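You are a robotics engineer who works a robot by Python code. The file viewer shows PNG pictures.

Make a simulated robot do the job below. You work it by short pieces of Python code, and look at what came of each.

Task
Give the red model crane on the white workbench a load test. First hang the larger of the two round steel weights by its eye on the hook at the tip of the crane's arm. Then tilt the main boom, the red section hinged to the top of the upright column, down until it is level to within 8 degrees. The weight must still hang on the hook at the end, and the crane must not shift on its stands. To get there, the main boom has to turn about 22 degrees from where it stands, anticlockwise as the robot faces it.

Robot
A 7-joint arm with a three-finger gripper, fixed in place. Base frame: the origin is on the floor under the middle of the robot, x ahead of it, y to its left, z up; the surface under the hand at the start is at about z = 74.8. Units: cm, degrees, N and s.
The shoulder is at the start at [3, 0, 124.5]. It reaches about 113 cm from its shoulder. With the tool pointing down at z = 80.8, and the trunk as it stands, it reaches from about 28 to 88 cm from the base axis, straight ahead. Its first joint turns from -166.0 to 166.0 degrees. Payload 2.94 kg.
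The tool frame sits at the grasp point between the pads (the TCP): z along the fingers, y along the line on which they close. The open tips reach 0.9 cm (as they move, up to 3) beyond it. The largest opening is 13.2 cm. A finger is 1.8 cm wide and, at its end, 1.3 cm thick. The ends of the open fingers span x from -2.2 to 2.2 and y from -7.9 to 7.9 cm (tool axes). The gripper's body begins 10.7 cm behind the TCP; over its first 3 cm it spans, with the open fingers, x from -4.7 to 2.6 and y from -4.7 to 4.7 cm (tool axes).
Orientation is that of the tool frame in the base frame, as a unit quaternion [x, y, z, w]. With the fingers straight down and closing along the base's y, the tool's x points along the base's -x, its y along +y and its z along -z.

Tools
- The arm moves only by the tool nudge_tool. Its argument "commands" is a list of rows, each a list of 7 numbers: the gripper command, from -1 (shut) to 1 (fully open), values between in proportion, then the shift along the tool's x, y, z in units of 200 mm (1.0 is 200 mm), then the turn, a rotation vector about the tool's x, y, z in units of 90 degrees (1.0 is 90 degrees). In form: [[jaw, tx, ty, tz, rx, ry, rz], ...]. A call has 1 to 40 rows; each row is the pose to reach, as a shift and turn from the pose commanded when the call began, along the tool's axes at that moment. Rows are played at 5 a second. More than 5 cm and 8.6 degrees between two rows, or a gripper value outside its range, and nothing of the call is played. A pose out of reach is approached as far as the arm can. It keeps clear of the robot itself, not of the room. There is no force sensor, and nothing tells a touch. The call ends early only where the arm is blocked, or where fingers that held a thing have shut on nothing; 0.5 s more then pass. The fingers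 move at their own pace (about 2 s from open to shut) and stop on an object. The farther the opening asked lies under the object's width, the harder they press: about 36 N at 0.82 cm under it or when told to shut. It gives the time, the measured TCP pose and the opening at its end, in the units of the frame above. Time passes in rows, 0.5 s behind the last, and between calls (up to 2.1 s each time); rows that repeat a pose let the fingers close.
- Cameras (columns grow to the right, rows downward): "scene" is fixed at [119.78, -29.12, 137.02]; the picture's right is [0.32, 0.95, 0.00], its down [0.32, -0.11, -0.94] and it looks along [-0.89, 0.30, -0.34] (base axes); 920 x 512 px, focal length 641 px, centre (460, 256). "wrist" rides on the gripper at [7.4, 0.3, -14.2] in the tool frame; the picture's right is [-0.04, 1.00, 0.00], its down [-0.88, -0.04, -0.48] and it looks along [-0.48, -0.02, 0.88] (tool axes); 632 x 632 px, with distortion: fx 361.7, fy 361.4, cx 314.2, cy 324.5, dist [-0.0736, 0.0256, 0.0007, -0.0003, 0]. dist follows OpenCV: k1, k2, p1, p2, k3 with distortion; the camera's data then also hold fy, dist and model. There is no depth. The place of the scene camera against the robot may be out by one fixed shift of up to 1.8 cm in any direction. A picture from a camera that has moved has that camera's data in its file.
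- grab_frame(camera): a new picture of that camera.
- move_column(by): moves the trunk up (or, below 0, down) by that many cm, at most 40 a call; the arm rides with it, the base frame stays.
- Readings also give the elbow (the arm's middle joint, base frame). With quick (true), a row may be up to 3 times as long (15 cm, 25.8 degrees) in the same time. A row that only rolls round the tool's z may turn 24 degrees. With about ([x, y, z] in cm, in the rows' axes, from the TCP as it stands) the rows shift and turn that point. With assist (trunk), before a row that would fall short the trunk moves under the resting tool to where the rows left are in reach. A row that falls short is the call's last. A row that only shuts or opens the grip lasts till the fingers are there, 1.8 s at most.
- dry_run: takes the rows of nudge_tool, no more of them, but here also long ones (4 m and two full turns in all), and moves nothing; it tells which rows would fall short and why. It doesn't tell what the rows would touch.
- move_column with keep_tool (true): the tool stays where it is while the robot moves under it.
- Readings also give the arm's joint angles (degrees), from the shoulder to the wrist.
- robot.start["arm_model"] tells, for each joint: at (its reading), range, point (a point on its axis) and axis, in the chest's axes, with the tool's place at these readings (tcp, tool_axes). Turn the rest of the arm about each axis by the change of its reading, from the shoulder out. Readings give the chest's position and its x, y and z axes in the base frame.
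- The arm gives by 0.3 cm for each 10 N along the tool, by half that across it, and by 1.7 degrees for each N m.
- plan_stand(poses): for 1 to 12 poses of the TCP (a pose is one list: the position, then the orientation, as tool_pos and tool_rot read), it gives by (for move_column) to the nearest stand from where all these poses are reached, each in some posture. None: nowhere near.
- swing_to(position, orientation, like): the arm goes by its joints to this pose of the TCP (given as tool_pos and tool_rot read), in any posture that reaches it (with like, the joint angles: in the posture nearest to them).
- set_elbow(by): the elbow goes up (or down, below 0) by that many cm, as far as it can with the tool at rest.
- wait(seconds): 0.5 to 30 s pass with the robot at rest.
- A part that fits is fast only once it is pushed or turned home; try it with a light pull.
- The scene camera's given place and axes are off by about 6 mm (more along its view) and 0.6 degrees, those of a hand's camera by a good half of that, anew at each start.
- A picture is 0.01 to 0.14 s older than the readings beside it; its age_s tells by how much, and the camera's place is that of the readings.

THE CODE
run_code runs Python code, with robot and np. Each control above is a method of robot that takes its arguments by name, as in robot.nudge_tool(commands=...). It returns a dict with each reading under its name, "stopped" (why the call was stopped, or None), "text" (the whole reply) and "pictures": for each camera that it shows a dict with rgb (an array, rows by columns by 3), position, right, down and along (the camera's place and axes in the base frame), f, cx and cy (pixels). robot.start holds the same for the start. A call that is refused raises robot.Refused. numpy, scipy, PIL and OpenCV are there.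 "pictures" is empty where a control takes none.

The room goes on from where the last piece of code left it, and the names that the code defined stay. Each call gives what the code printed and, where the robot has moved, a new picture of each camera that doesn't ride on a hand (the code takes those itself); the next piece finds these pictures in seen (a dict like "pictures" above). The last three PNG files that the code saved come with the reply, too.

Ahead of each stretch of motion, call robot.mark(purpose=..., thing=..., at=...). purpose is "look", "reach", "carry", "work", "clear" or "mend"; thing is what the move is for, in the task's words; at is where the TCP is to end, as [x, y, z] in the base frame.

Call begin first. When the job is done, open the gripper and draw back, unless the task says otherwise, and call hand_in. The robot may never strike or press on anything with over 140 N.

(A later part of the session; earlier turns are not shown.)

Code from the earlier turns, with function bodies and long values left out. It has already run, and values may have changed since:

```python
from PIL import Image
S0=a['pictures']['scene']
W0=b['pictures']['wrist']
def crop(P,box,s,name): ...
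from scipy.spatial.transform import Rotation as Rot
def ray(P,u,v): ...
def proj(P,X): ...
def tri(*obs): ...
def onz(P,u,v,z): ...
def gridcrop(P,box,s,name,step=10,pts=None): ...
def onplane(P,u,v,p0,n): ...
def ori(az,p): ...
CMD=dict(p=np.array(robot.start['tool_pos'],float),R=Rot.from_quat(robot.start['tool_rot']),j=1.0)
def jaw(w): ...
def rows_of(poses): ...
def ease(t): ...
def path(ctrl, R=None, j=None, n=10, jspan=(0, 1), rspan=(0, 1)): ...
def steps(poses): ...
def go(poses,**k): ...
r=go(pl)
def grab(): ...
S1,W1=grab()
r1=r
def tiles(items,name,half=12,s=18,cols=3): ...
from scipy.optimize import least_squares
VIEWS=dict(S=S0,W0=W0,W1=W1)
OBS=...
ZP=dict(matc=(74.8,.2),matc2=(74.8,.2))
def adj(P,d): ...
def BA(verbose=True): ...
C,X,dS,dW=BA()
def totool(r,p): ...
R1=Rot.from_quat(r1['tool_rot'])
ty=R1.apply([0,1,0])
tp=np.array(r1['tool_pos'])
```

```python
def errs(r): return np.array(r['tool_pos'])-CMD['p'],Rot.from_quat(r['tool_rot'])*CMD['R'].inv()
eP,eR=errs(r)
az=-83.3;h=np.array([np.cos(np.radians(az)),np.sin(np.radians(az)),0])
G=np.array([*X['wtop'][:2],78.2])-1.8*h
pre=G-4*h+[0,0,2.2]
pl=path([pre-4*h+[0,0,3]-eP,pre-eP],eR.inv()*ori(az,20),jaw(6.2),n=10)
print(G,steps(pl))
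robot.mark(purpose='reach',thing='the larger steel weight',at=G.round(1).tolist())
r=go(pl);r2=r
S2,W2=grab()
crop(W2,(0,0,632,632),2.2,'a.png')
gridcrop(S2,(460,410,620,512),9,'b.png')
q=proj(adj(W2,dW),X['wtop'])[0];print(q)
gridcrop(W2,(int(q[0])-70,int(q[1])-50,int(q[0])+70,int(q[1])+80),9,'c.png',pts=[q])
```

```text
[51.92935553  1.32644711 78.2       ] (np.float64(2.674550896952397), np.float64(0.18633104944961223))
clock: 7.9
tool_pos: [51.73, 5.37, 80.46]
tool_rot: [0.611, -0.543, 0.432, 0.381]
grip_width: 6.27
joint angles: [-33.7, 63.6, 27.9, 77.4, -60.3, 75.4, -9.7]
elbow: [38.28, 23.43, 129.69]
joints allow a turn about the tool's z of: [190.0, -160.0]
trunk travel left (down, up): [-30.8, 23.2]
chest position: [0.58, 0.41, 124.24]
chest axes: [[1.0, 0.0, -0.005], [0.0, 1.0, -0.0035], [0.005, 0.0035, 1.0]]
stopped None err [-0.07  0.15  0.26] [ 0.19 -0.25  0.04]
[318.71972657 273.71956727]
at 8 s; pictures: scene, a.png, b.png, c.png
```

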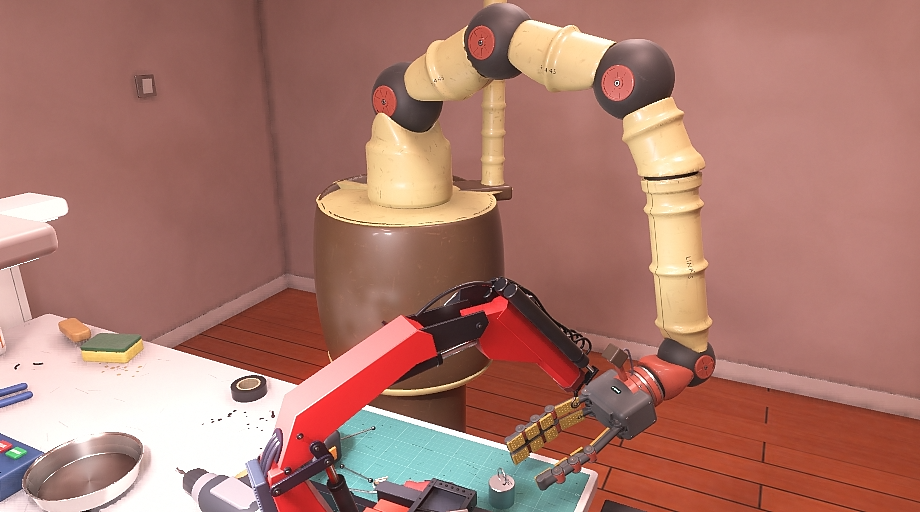

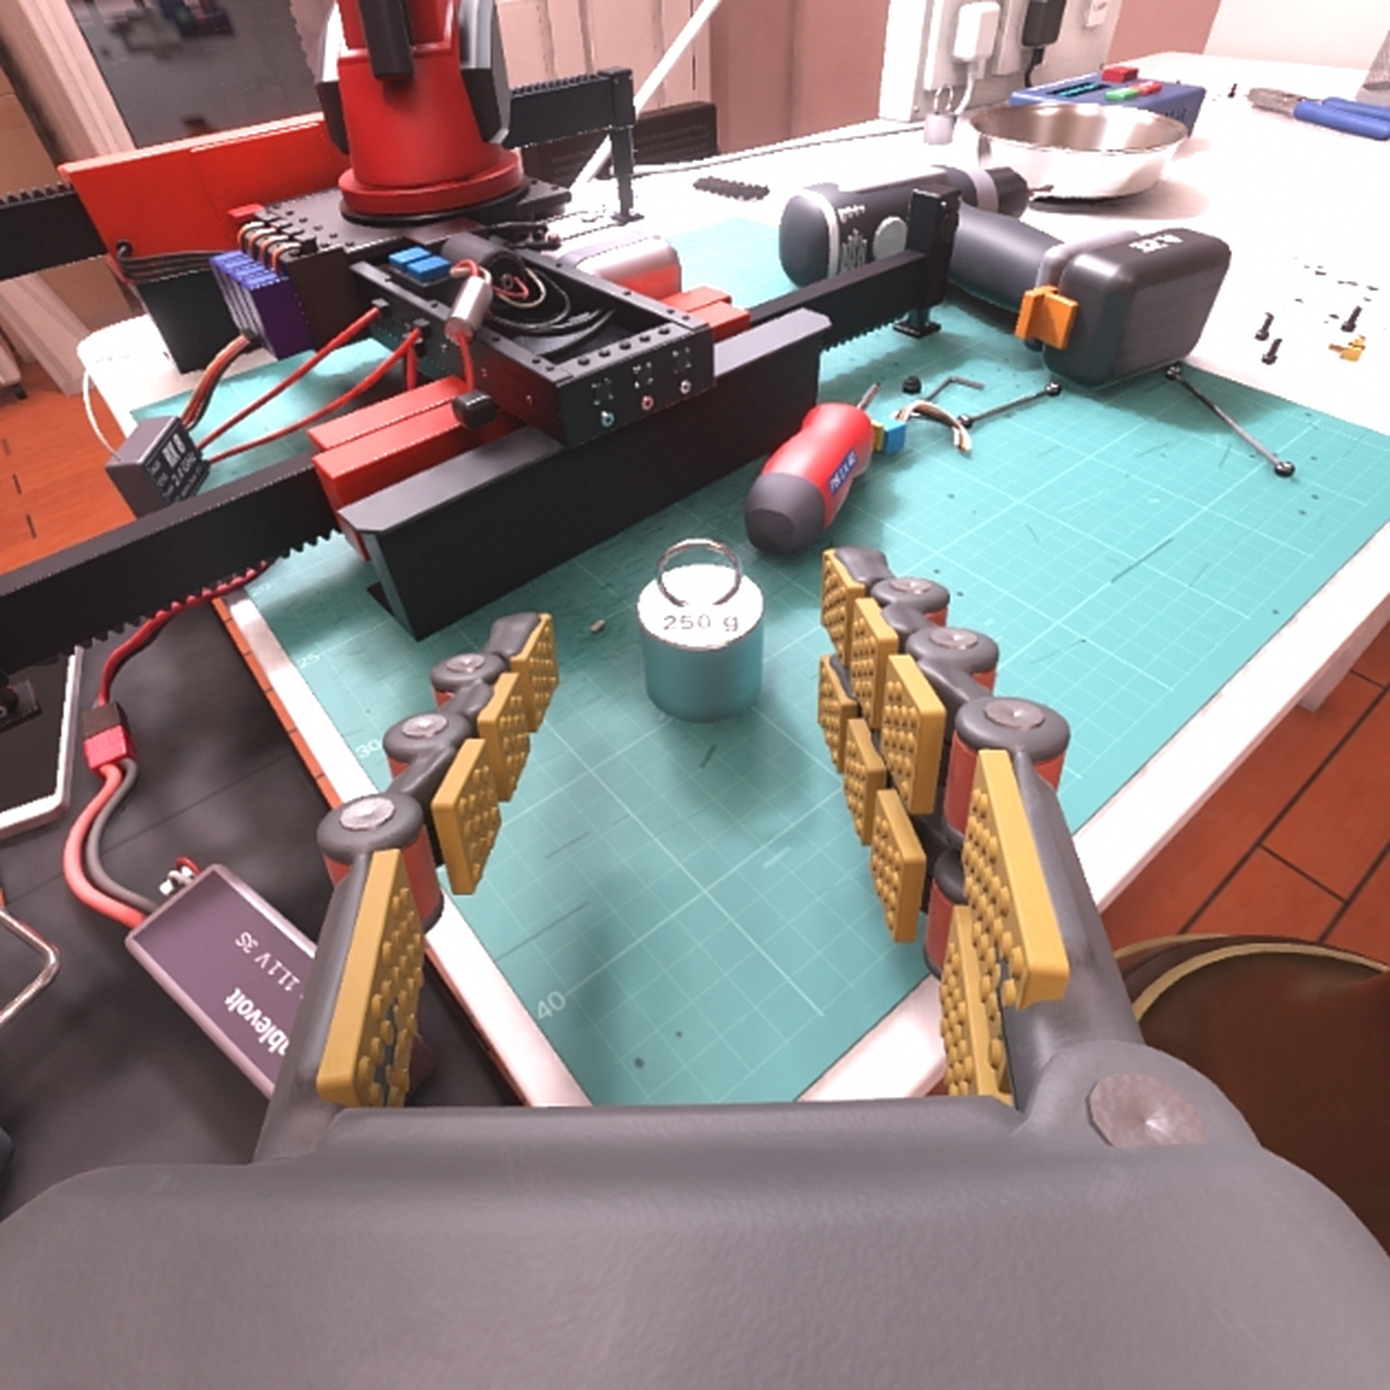

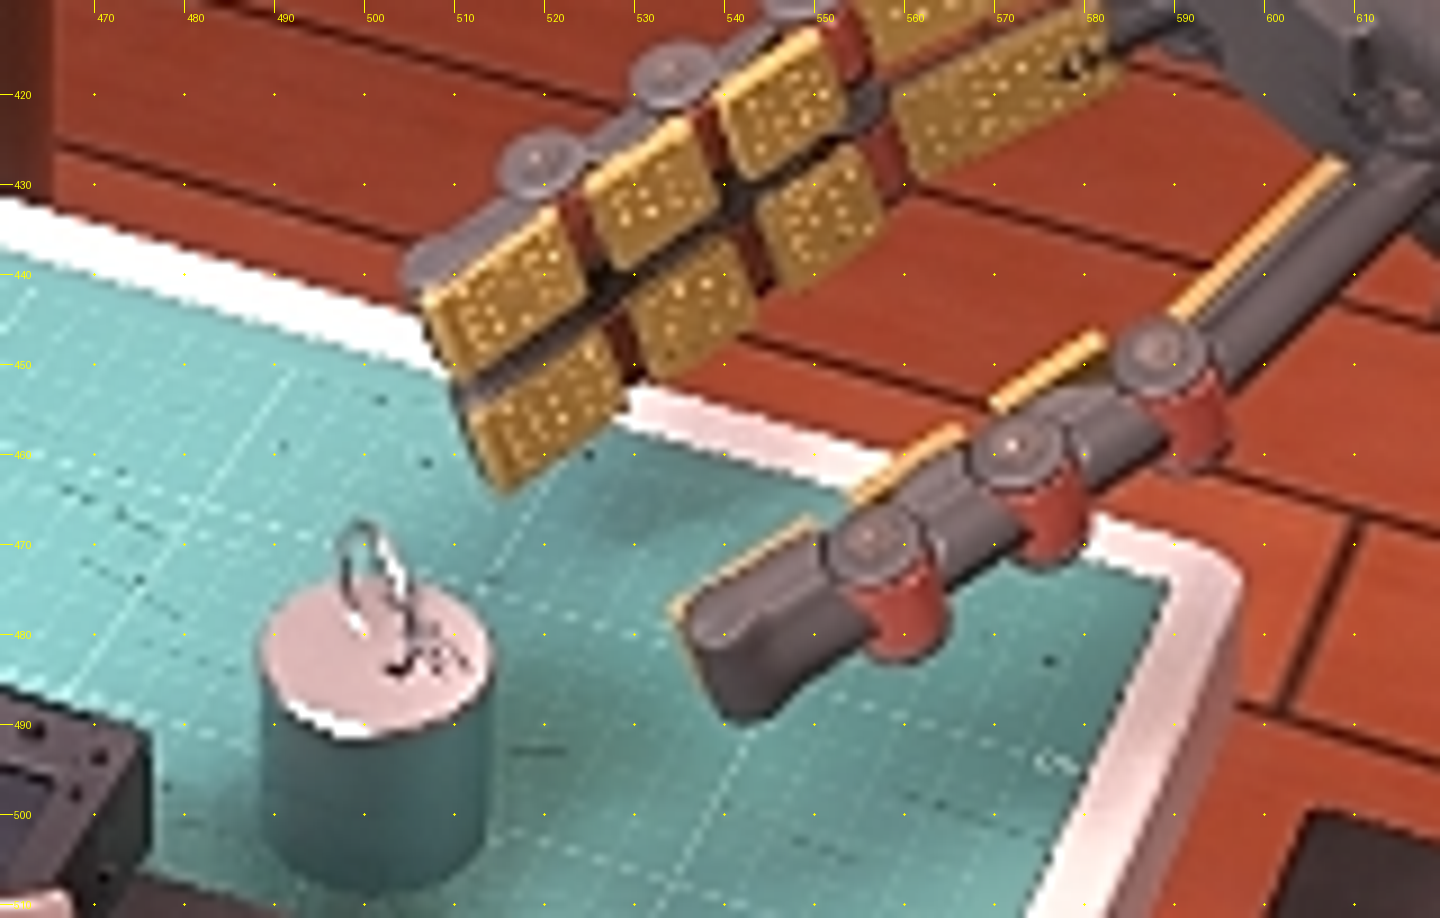

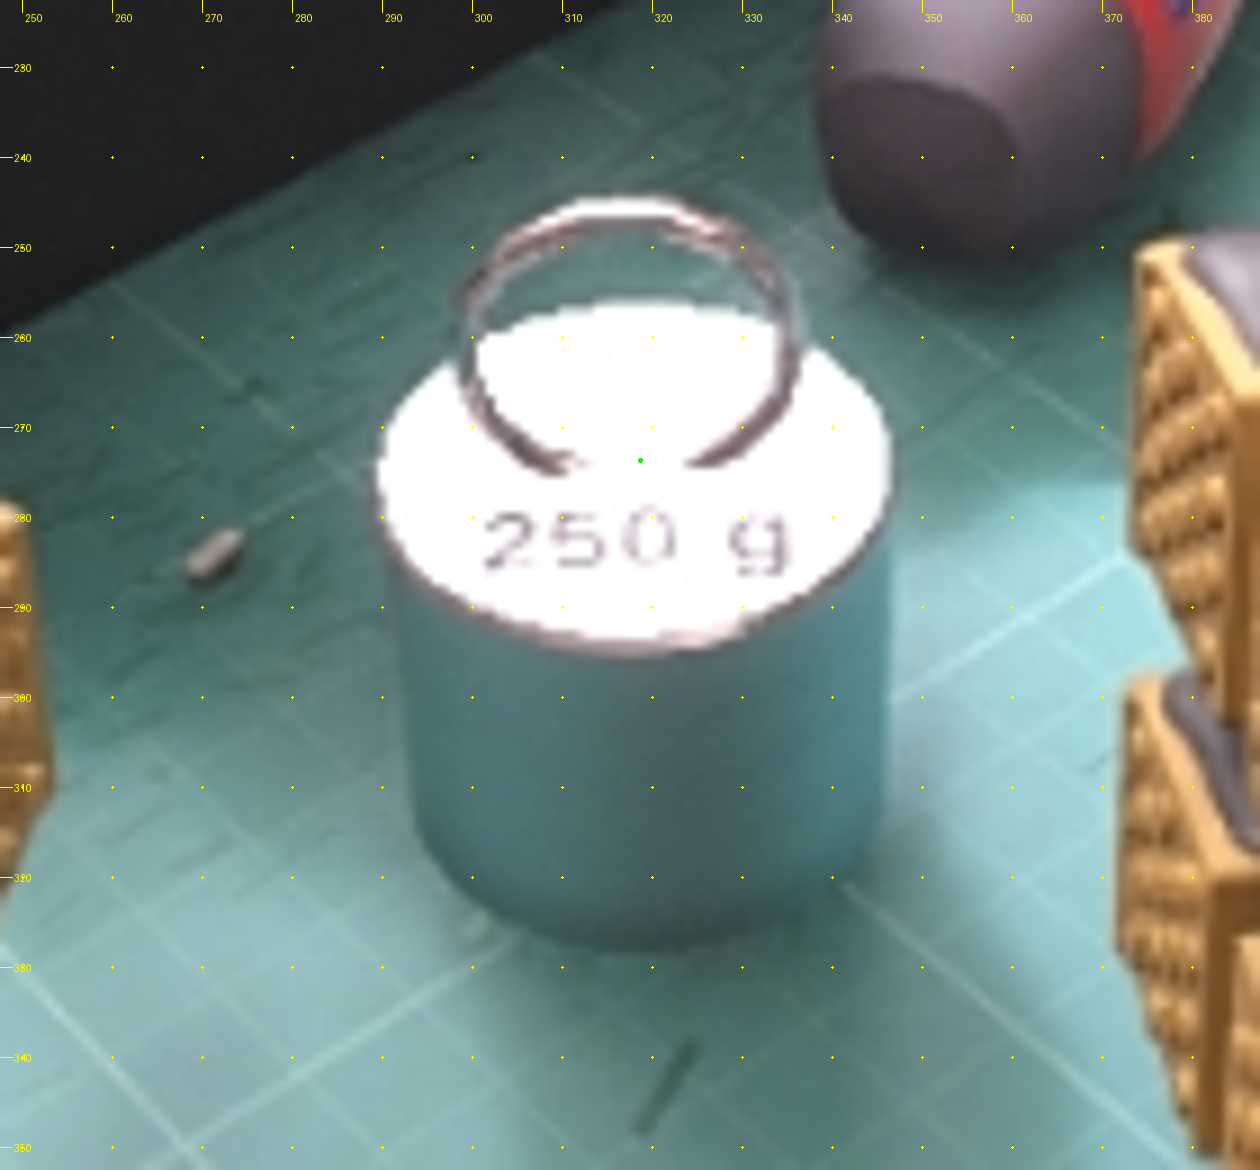

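```python
VIEWS['W2']=W2
W2c=adj(W2,dW)
nm=['b1','b2','b3','nut','hexk','f1','f2']
tiles([(W2,*proj(W2c,X[n])[0]) for n in nm],'a.png',cols=4,s=14)
for n in nm: print(n,proj(W2c,X[n])[0].round(1))
for nm_,a,b in [('l tip bot',(515.8,464.6),(371.3,328.5)),('u tip top',(508,443.3),(373.6,250.8)),('s tip top',(533.5,477),(250.5,279)),('j3',(556.8,469.7),(466/2.2-.5,665/2.2-.5)),('u3',(519.7,427.5),(908/2.2-.5,585/2.2-.5)),('j1',(588.3,448.5),(367/2.2-.5,813/2.2-.5))]:
    p,e=tri((C['S'],*a),(W2c,*b));print(nm_,p,totool(r2,p),e)
print(totool(r2,X['wtop']))
print('wbot near edge',onplane(W2c,319,328.3,X['wtop']-1.75*h,h),onplane(W2c,318,295,X['wtop']-1.75*h,h))
```

```text
b1 [479.4 176.6]
b2 [439.  191.9]
b3 [584.3 213.1]
nut [415.1 174.6]
hexk [433.6 171.9]
f1 [323.  146.9]
f2 [254.4 174.5]
l tip bot [48.82  3.23 77.24] [-2.42  3.16  2.75] [0.07, 0.07]
u tip top [49.05  1.8  81.39] [1.97 3.09 2.72] [0.03, 0.03]
s tip top [55.27  2.86 80.12] [ 0.65 -3.21  2.86] [0.02, 0.02]
j3 [56.21  5.74 81.24] [ 0.78 -4.49 -0.1 ] [0.01, 0.01]
u3 [47.53  4.2  82.47] [ 2.13  4.3  -0.06] [0.0, 0.0]
j1 [55.73 10.59 83.06] [ 0.85 -4.61 -5.3 ] [0.03, 0.03]
[-0.54  0.3   6.39]
wbot near edge [52.04  1.29 74.7 ] [52.01  1.29 77.66]
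at 8 s; pictures: a.png
```

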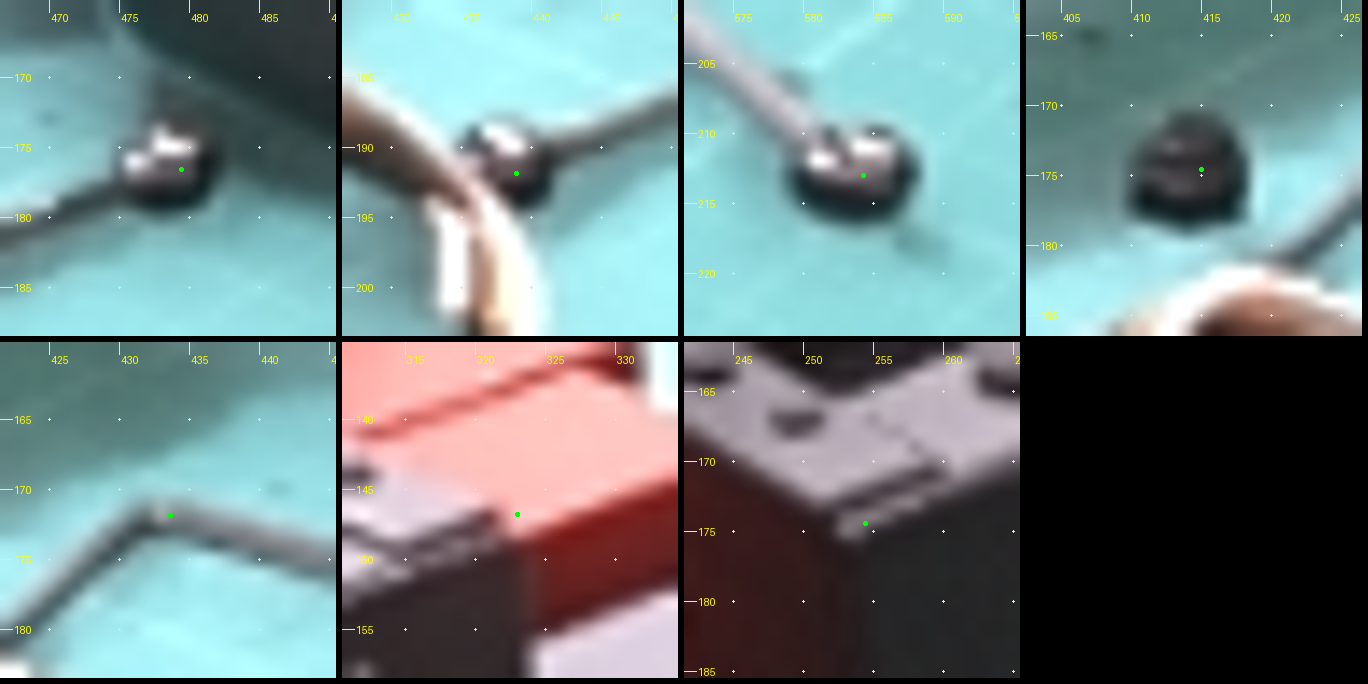

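```python
for n,uv in dict(b1=(478.4,176.4),b2=(438,191.3),b3=(583.5,212.9),nut=(414,174.8),hexk=(432.5,171.8),f2=(253,175.5),wtop=(318,274.3)).items(): OBS[n]['W2']=uv
C,X,dS,dW=BA(False);print(X['wtop'],X['htip'],X['hsh'])
eP,eR=errs(r)
G=np.array([*X['wtop'][:2],78.25])-1.8*h
pl=path([G-eP-1.0*h+[0,0,.2],G-eP],eR.inv()*ori(az,20),jaw(5.4),n=7)
p,R,_=pl[-1]
pl+=[(p,R,jaw(2.85))]
robot.mark(purpose='reach',thing='the larger steel weight',at=G.round(1).tolist())
r=go(pl);r3=r
S3,W3=grab()
gridcrop(S3,(460,430,590,512),10,'b.png')
gridcrop(W3,(220,200,420,400),6.5,'c.png',step=20)
```

```text
[52.14105669 -0.44111187 77.78586969] [62.37719038  4.85423982 95.41971788] [61.85762445  4.47358128 96.08168258]
clock: 11.0
tool_pos: [51.89, 1.29, 78.24]
tool_rot: [0.612, -0.543, 0.427, 0.384]
grip_width: 3.56
joint angles: [-29.7, 65.1, 29.3, 77.1, -64.4, 73.5, -8.2]
elbow: [39.91, 21.13, 127.91]
joints allow a turn about the tool's z of: [190.0, -160.0]
trunk travel left (down, up): [-30.8, 23.2]
chest position: [0.54, 0.37, 124.25]
chest axes: [[1.0, 0.0, -0.0047], [0.0, 1.0, -0.0032], [0.0047, 0.0032, 1.0]]
stopped None err [-0.11  0.09  0.25] [ 0.02  0.09 -0.07]
at 11 s; pictures: scene, b.png, c.png
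```

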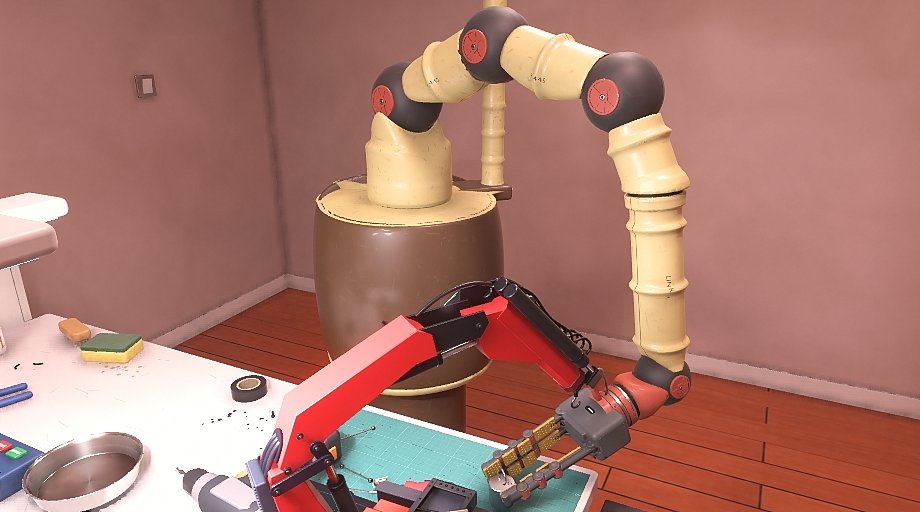

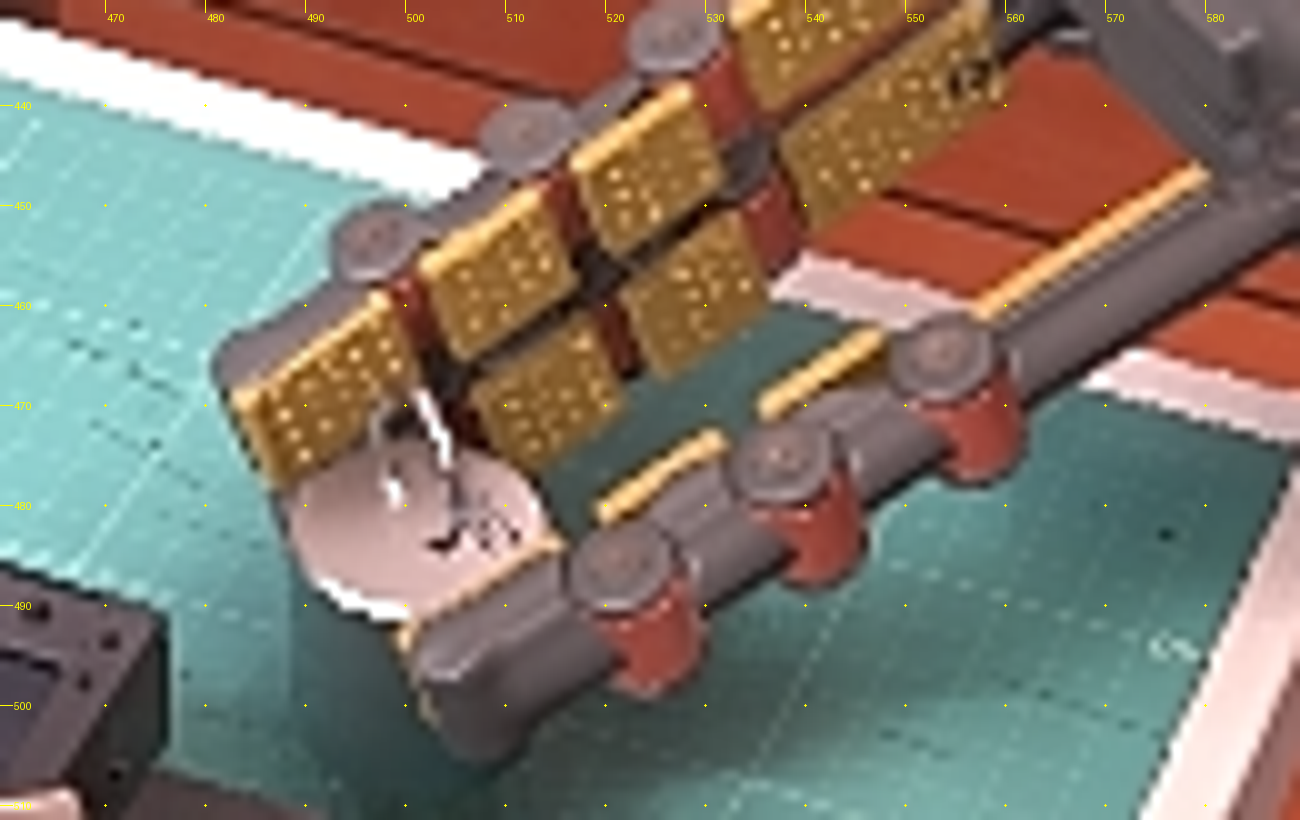

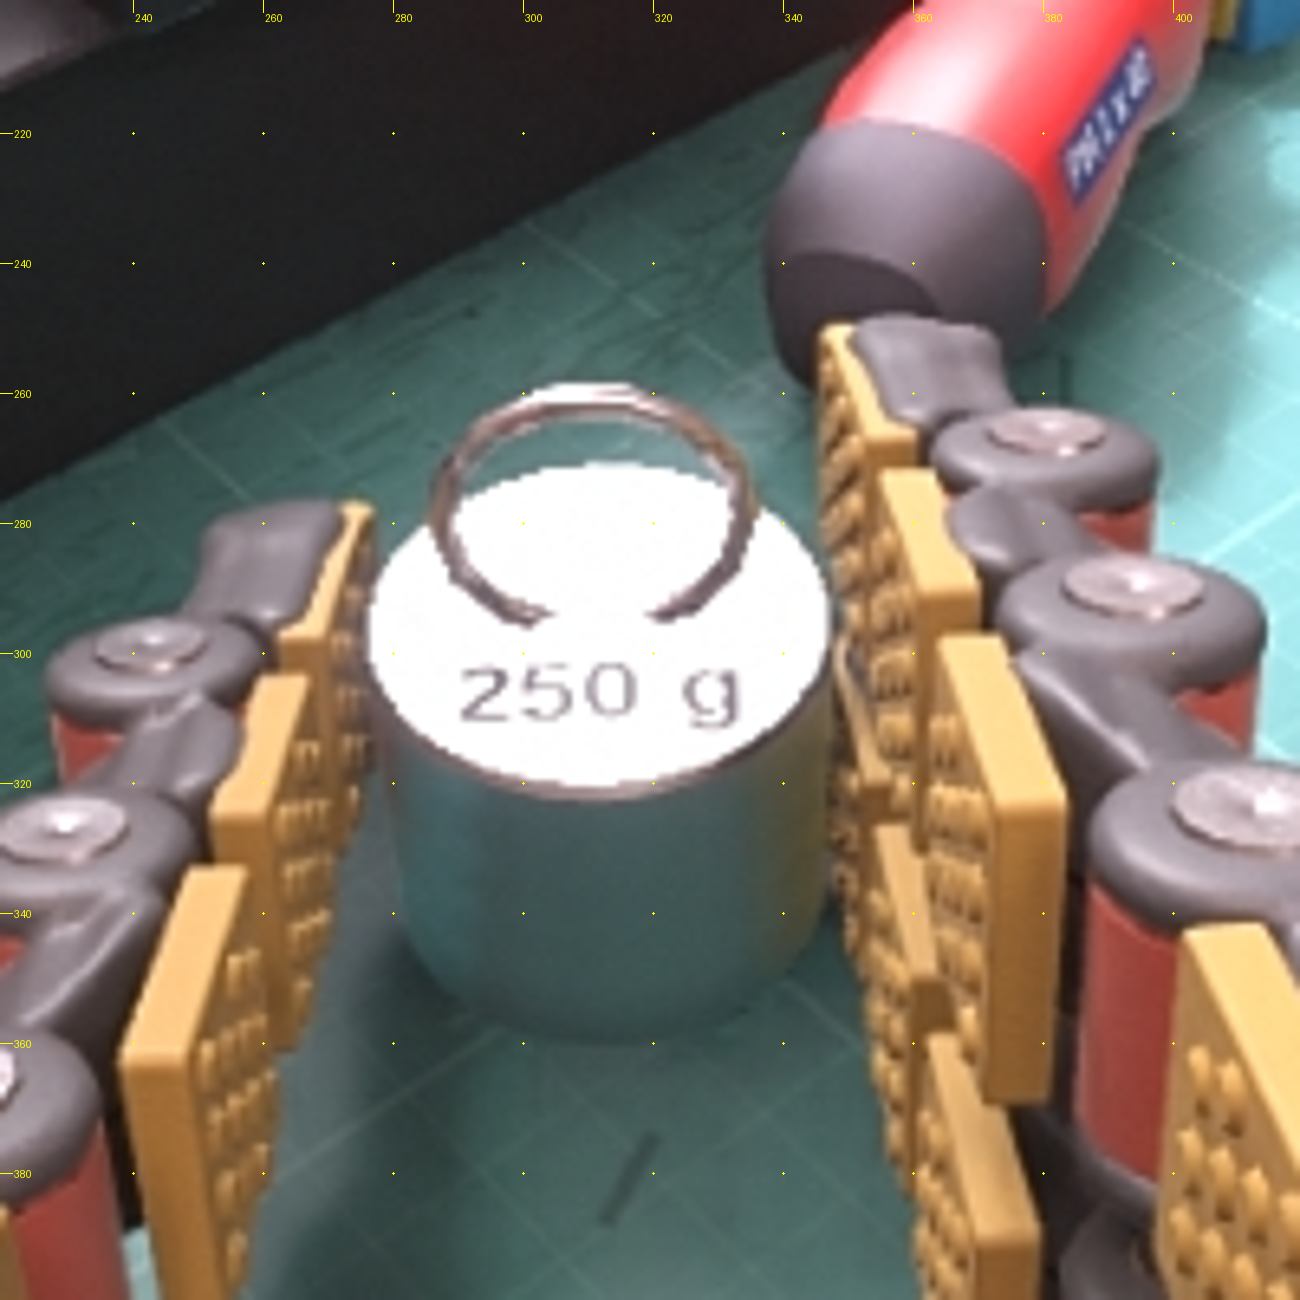

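```python
def bright(P,g=0.6):
    Q=dict(P);Q['rgb']=(255*(P['rgb']/255.)**g).astype(np.uint8);return Q
gridcrop(bright(W1),(118,152,154,202),24,'a.png',step=5)
gridcrop(bright(S0),(564,386,588,412),40,'b.png',step=2)
gridcrop(bright(S3),(564,386,588,412),40,'c.png',step=2)
```

```text
at 11 s; pictures: a.png, b.png, c.png
```

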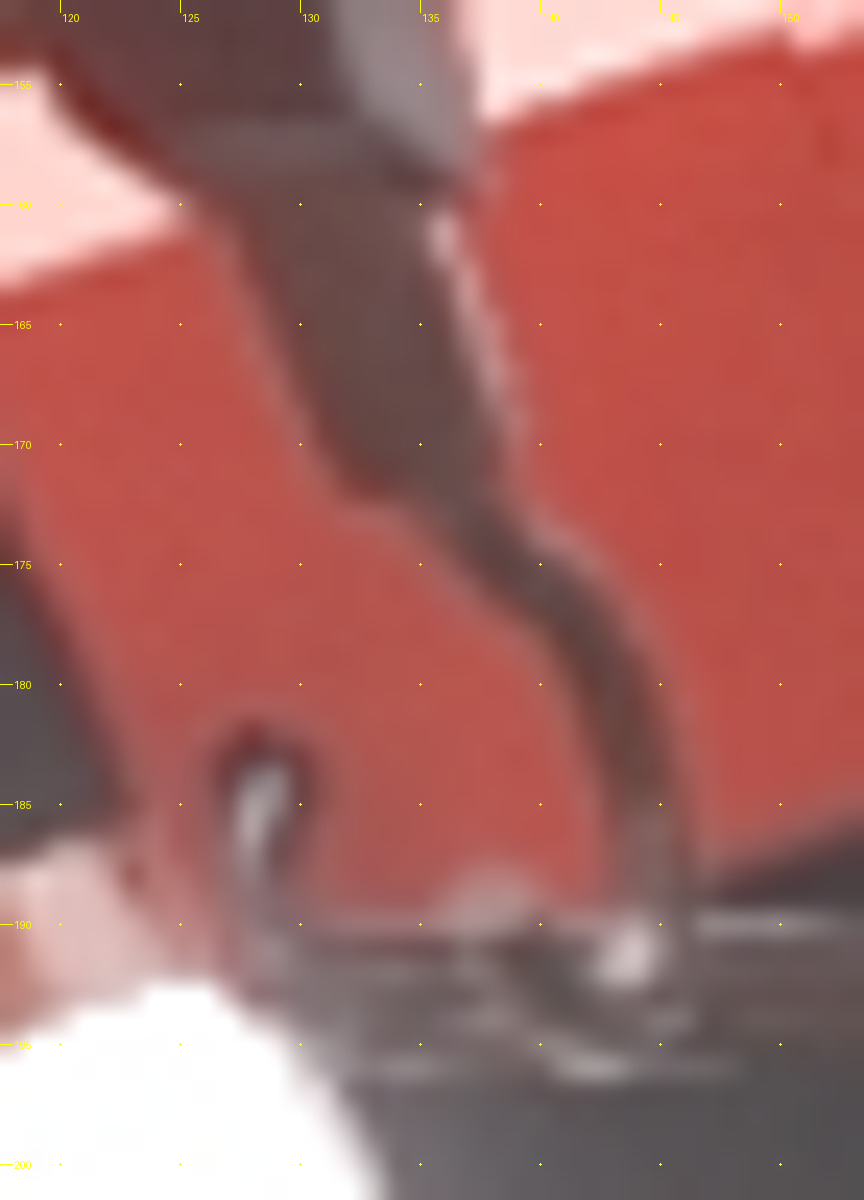

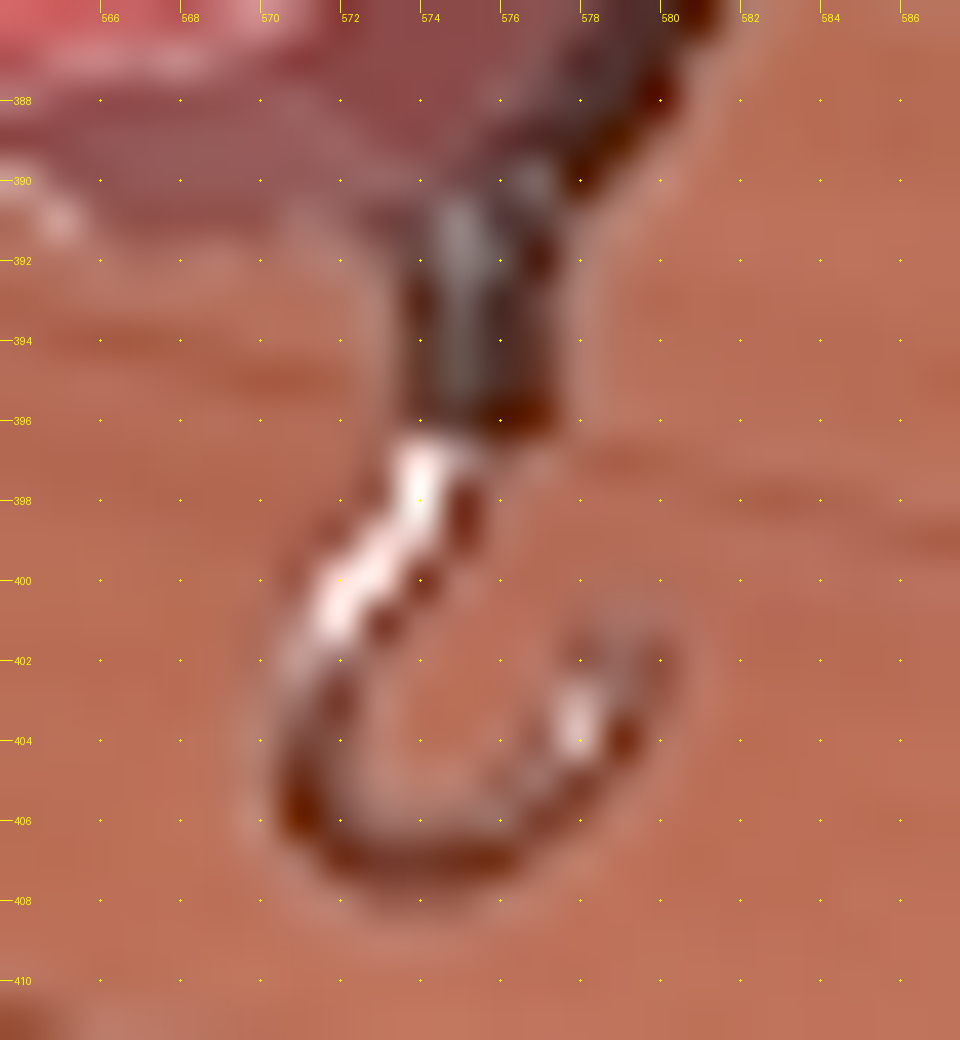

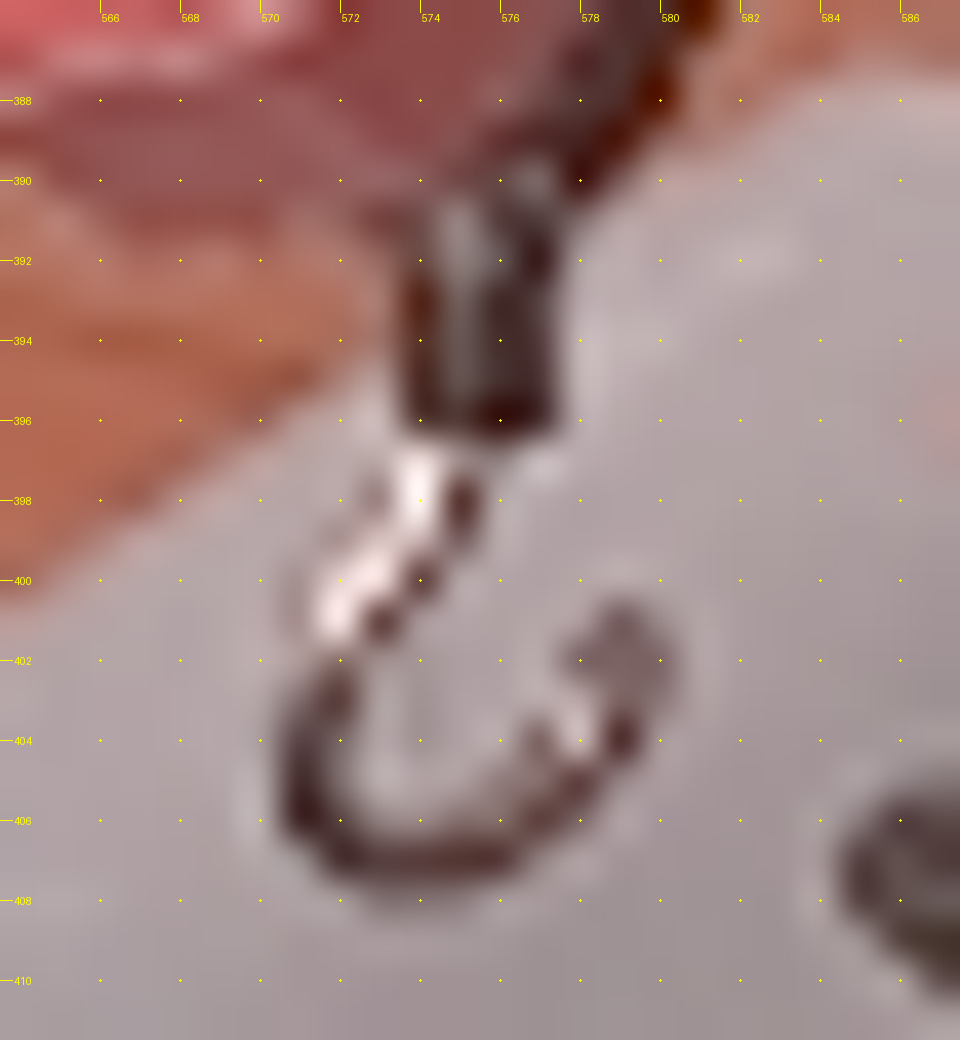

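```python
hS=[(575.2,395.7),(574.4,398),(573,400),(571.7,402),(571.2,404.5),(572,406.6),(574,407.1),(576,406.6),(577.7,405),(578.8,403),(579.1,401.8)]
hW=[(135,170.8),(138.5,175),(142,178.5),(144.3,184),(144.6,189),(143,193),(137,196),(132,194.3),(129,190.5),(128.2,187),(128.6,183.7)]
from PIL import ImageDraw
im=Image.new('RGB',(1500,600),'white');d=ImageDraw.Draw(im)
for i,ph in enumerate([20,40,60,80,100]):
    u=np.array([np.cos(np.radians(ph)),np.sin(np.radians(ph)),0]);n=np.cross(u,[0,0,1])
    for P,hp,col in [(C['S'],hS,'red'),(C['W1'],hW,'blue')]:
        q=np.array([onplane(P,*uv,X['hsh'],n)-X['hsh'] for uv in hp])
        d.line([(150+300*i+170*(a@u),100-170*a[2]) for a in q],fill=col,width=2)
    d.text((140+300*i,20),str(ph),fill='black')
im.save('a.png')
```

```text
at 11 s; pictures: a.png
```

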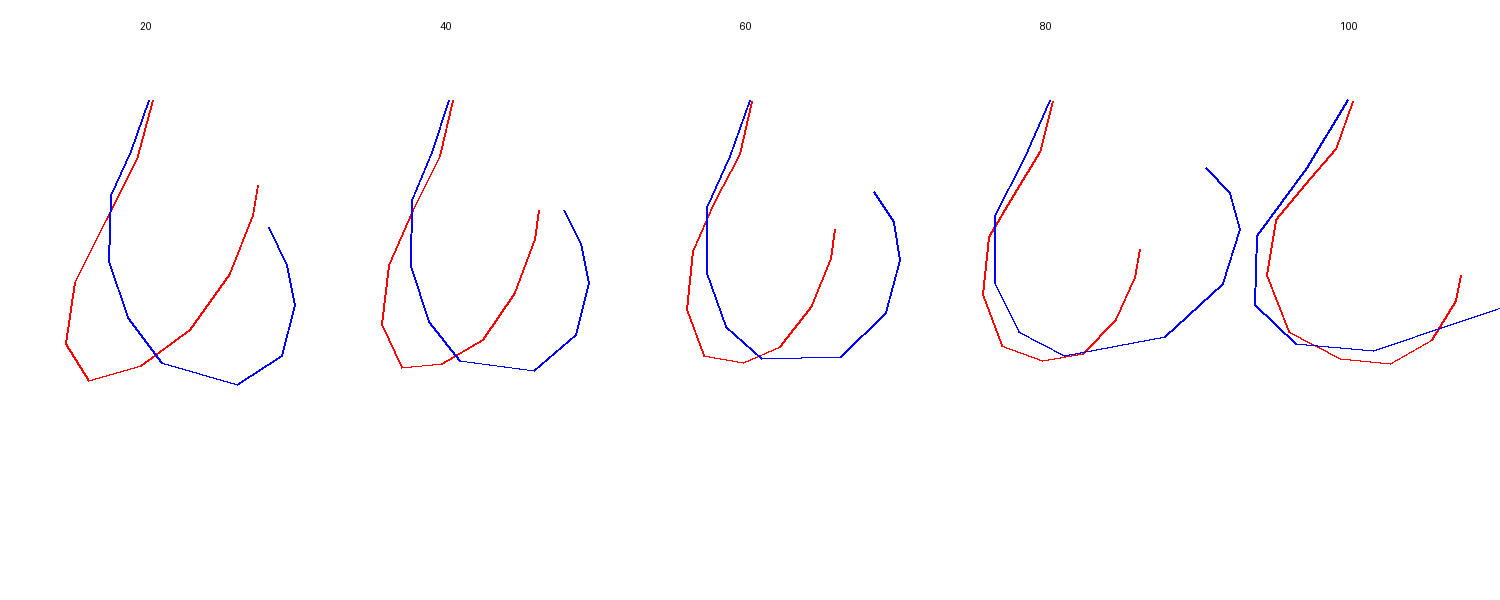

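```python
del OBS['htip']
C,X,dS,dW=BA(False)
v=(X['k1']+X['k2']-X['k3']-X['k4'])/2;print(X['hsh'],np.degrees(np.arctan2(v[1],v[0])),np.degrees(np.arctan2(v[2],np.hypot(*v[:2]))))
az=-80;h=np.array([np.cos(np.radians(az)),np.sin(np.radians(az)),0])
eP,eR=errs(r)
T=X['hsh']-(2.8+1.78)*h;T[2]=94.0
pl=path([(51.7,2.5,88),T-3.5*h+[-1.5,0,-1.5],T-eP],eR.inv()*ori(az,20),None,n=15)
print(T,steps(pl))
robot.mark(purpose='carry',thing='the larger steel weight, to the hook',at=T.round(1).tolist())
r=go(pl);r4=r
S4,W4=grab()
gridcrop(S4,(550,370,630,450),15,'b.png',step=5)
gridcrop(bright(W4,.75),(250,170,380,330),8,'c.png',step=10,pts=proj(adj(W4,dW),X['hsh']))
crop(W4,(0,0,632,632),2.2,'a.png')
```

```text
[61.86867781  4.48846478 96.07489842] 100.03190316055777 24.434212742594852
[61.07336916  8.99888429 94.        ] (np.float64(2.480539874866954), np.float64(0.343167904316178))
clock: 14.5
tool_pos: [61.01, 8.95, 94.06]
tool_rot: [0.628, -0.529, 0.438, 0.368]
grip_width: 3.56
joint angles: [-32.1, 53.8, 22.2, 77.9, -61.6, 80.8, -24.0]
elbow: [37.43, 21.91, 139.21]
joints allow a turn about the tool's z of: [200.0, -150.0]
trunk travel left (down, up): [-30.8, 23.2]
chest position: [0.75, 0.46, 124.3]
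chest axes: [[1.0, 0.0, -0.0057], [0.0, 1.0, -0.0037], [0.0057, 0.0037, 1.0]]
stopped None err [-0.18  0.05  0.31] [ 0.29  0.07 -0.24]
at 14 s; pictures: scene, b.png, c.png, a.png
```

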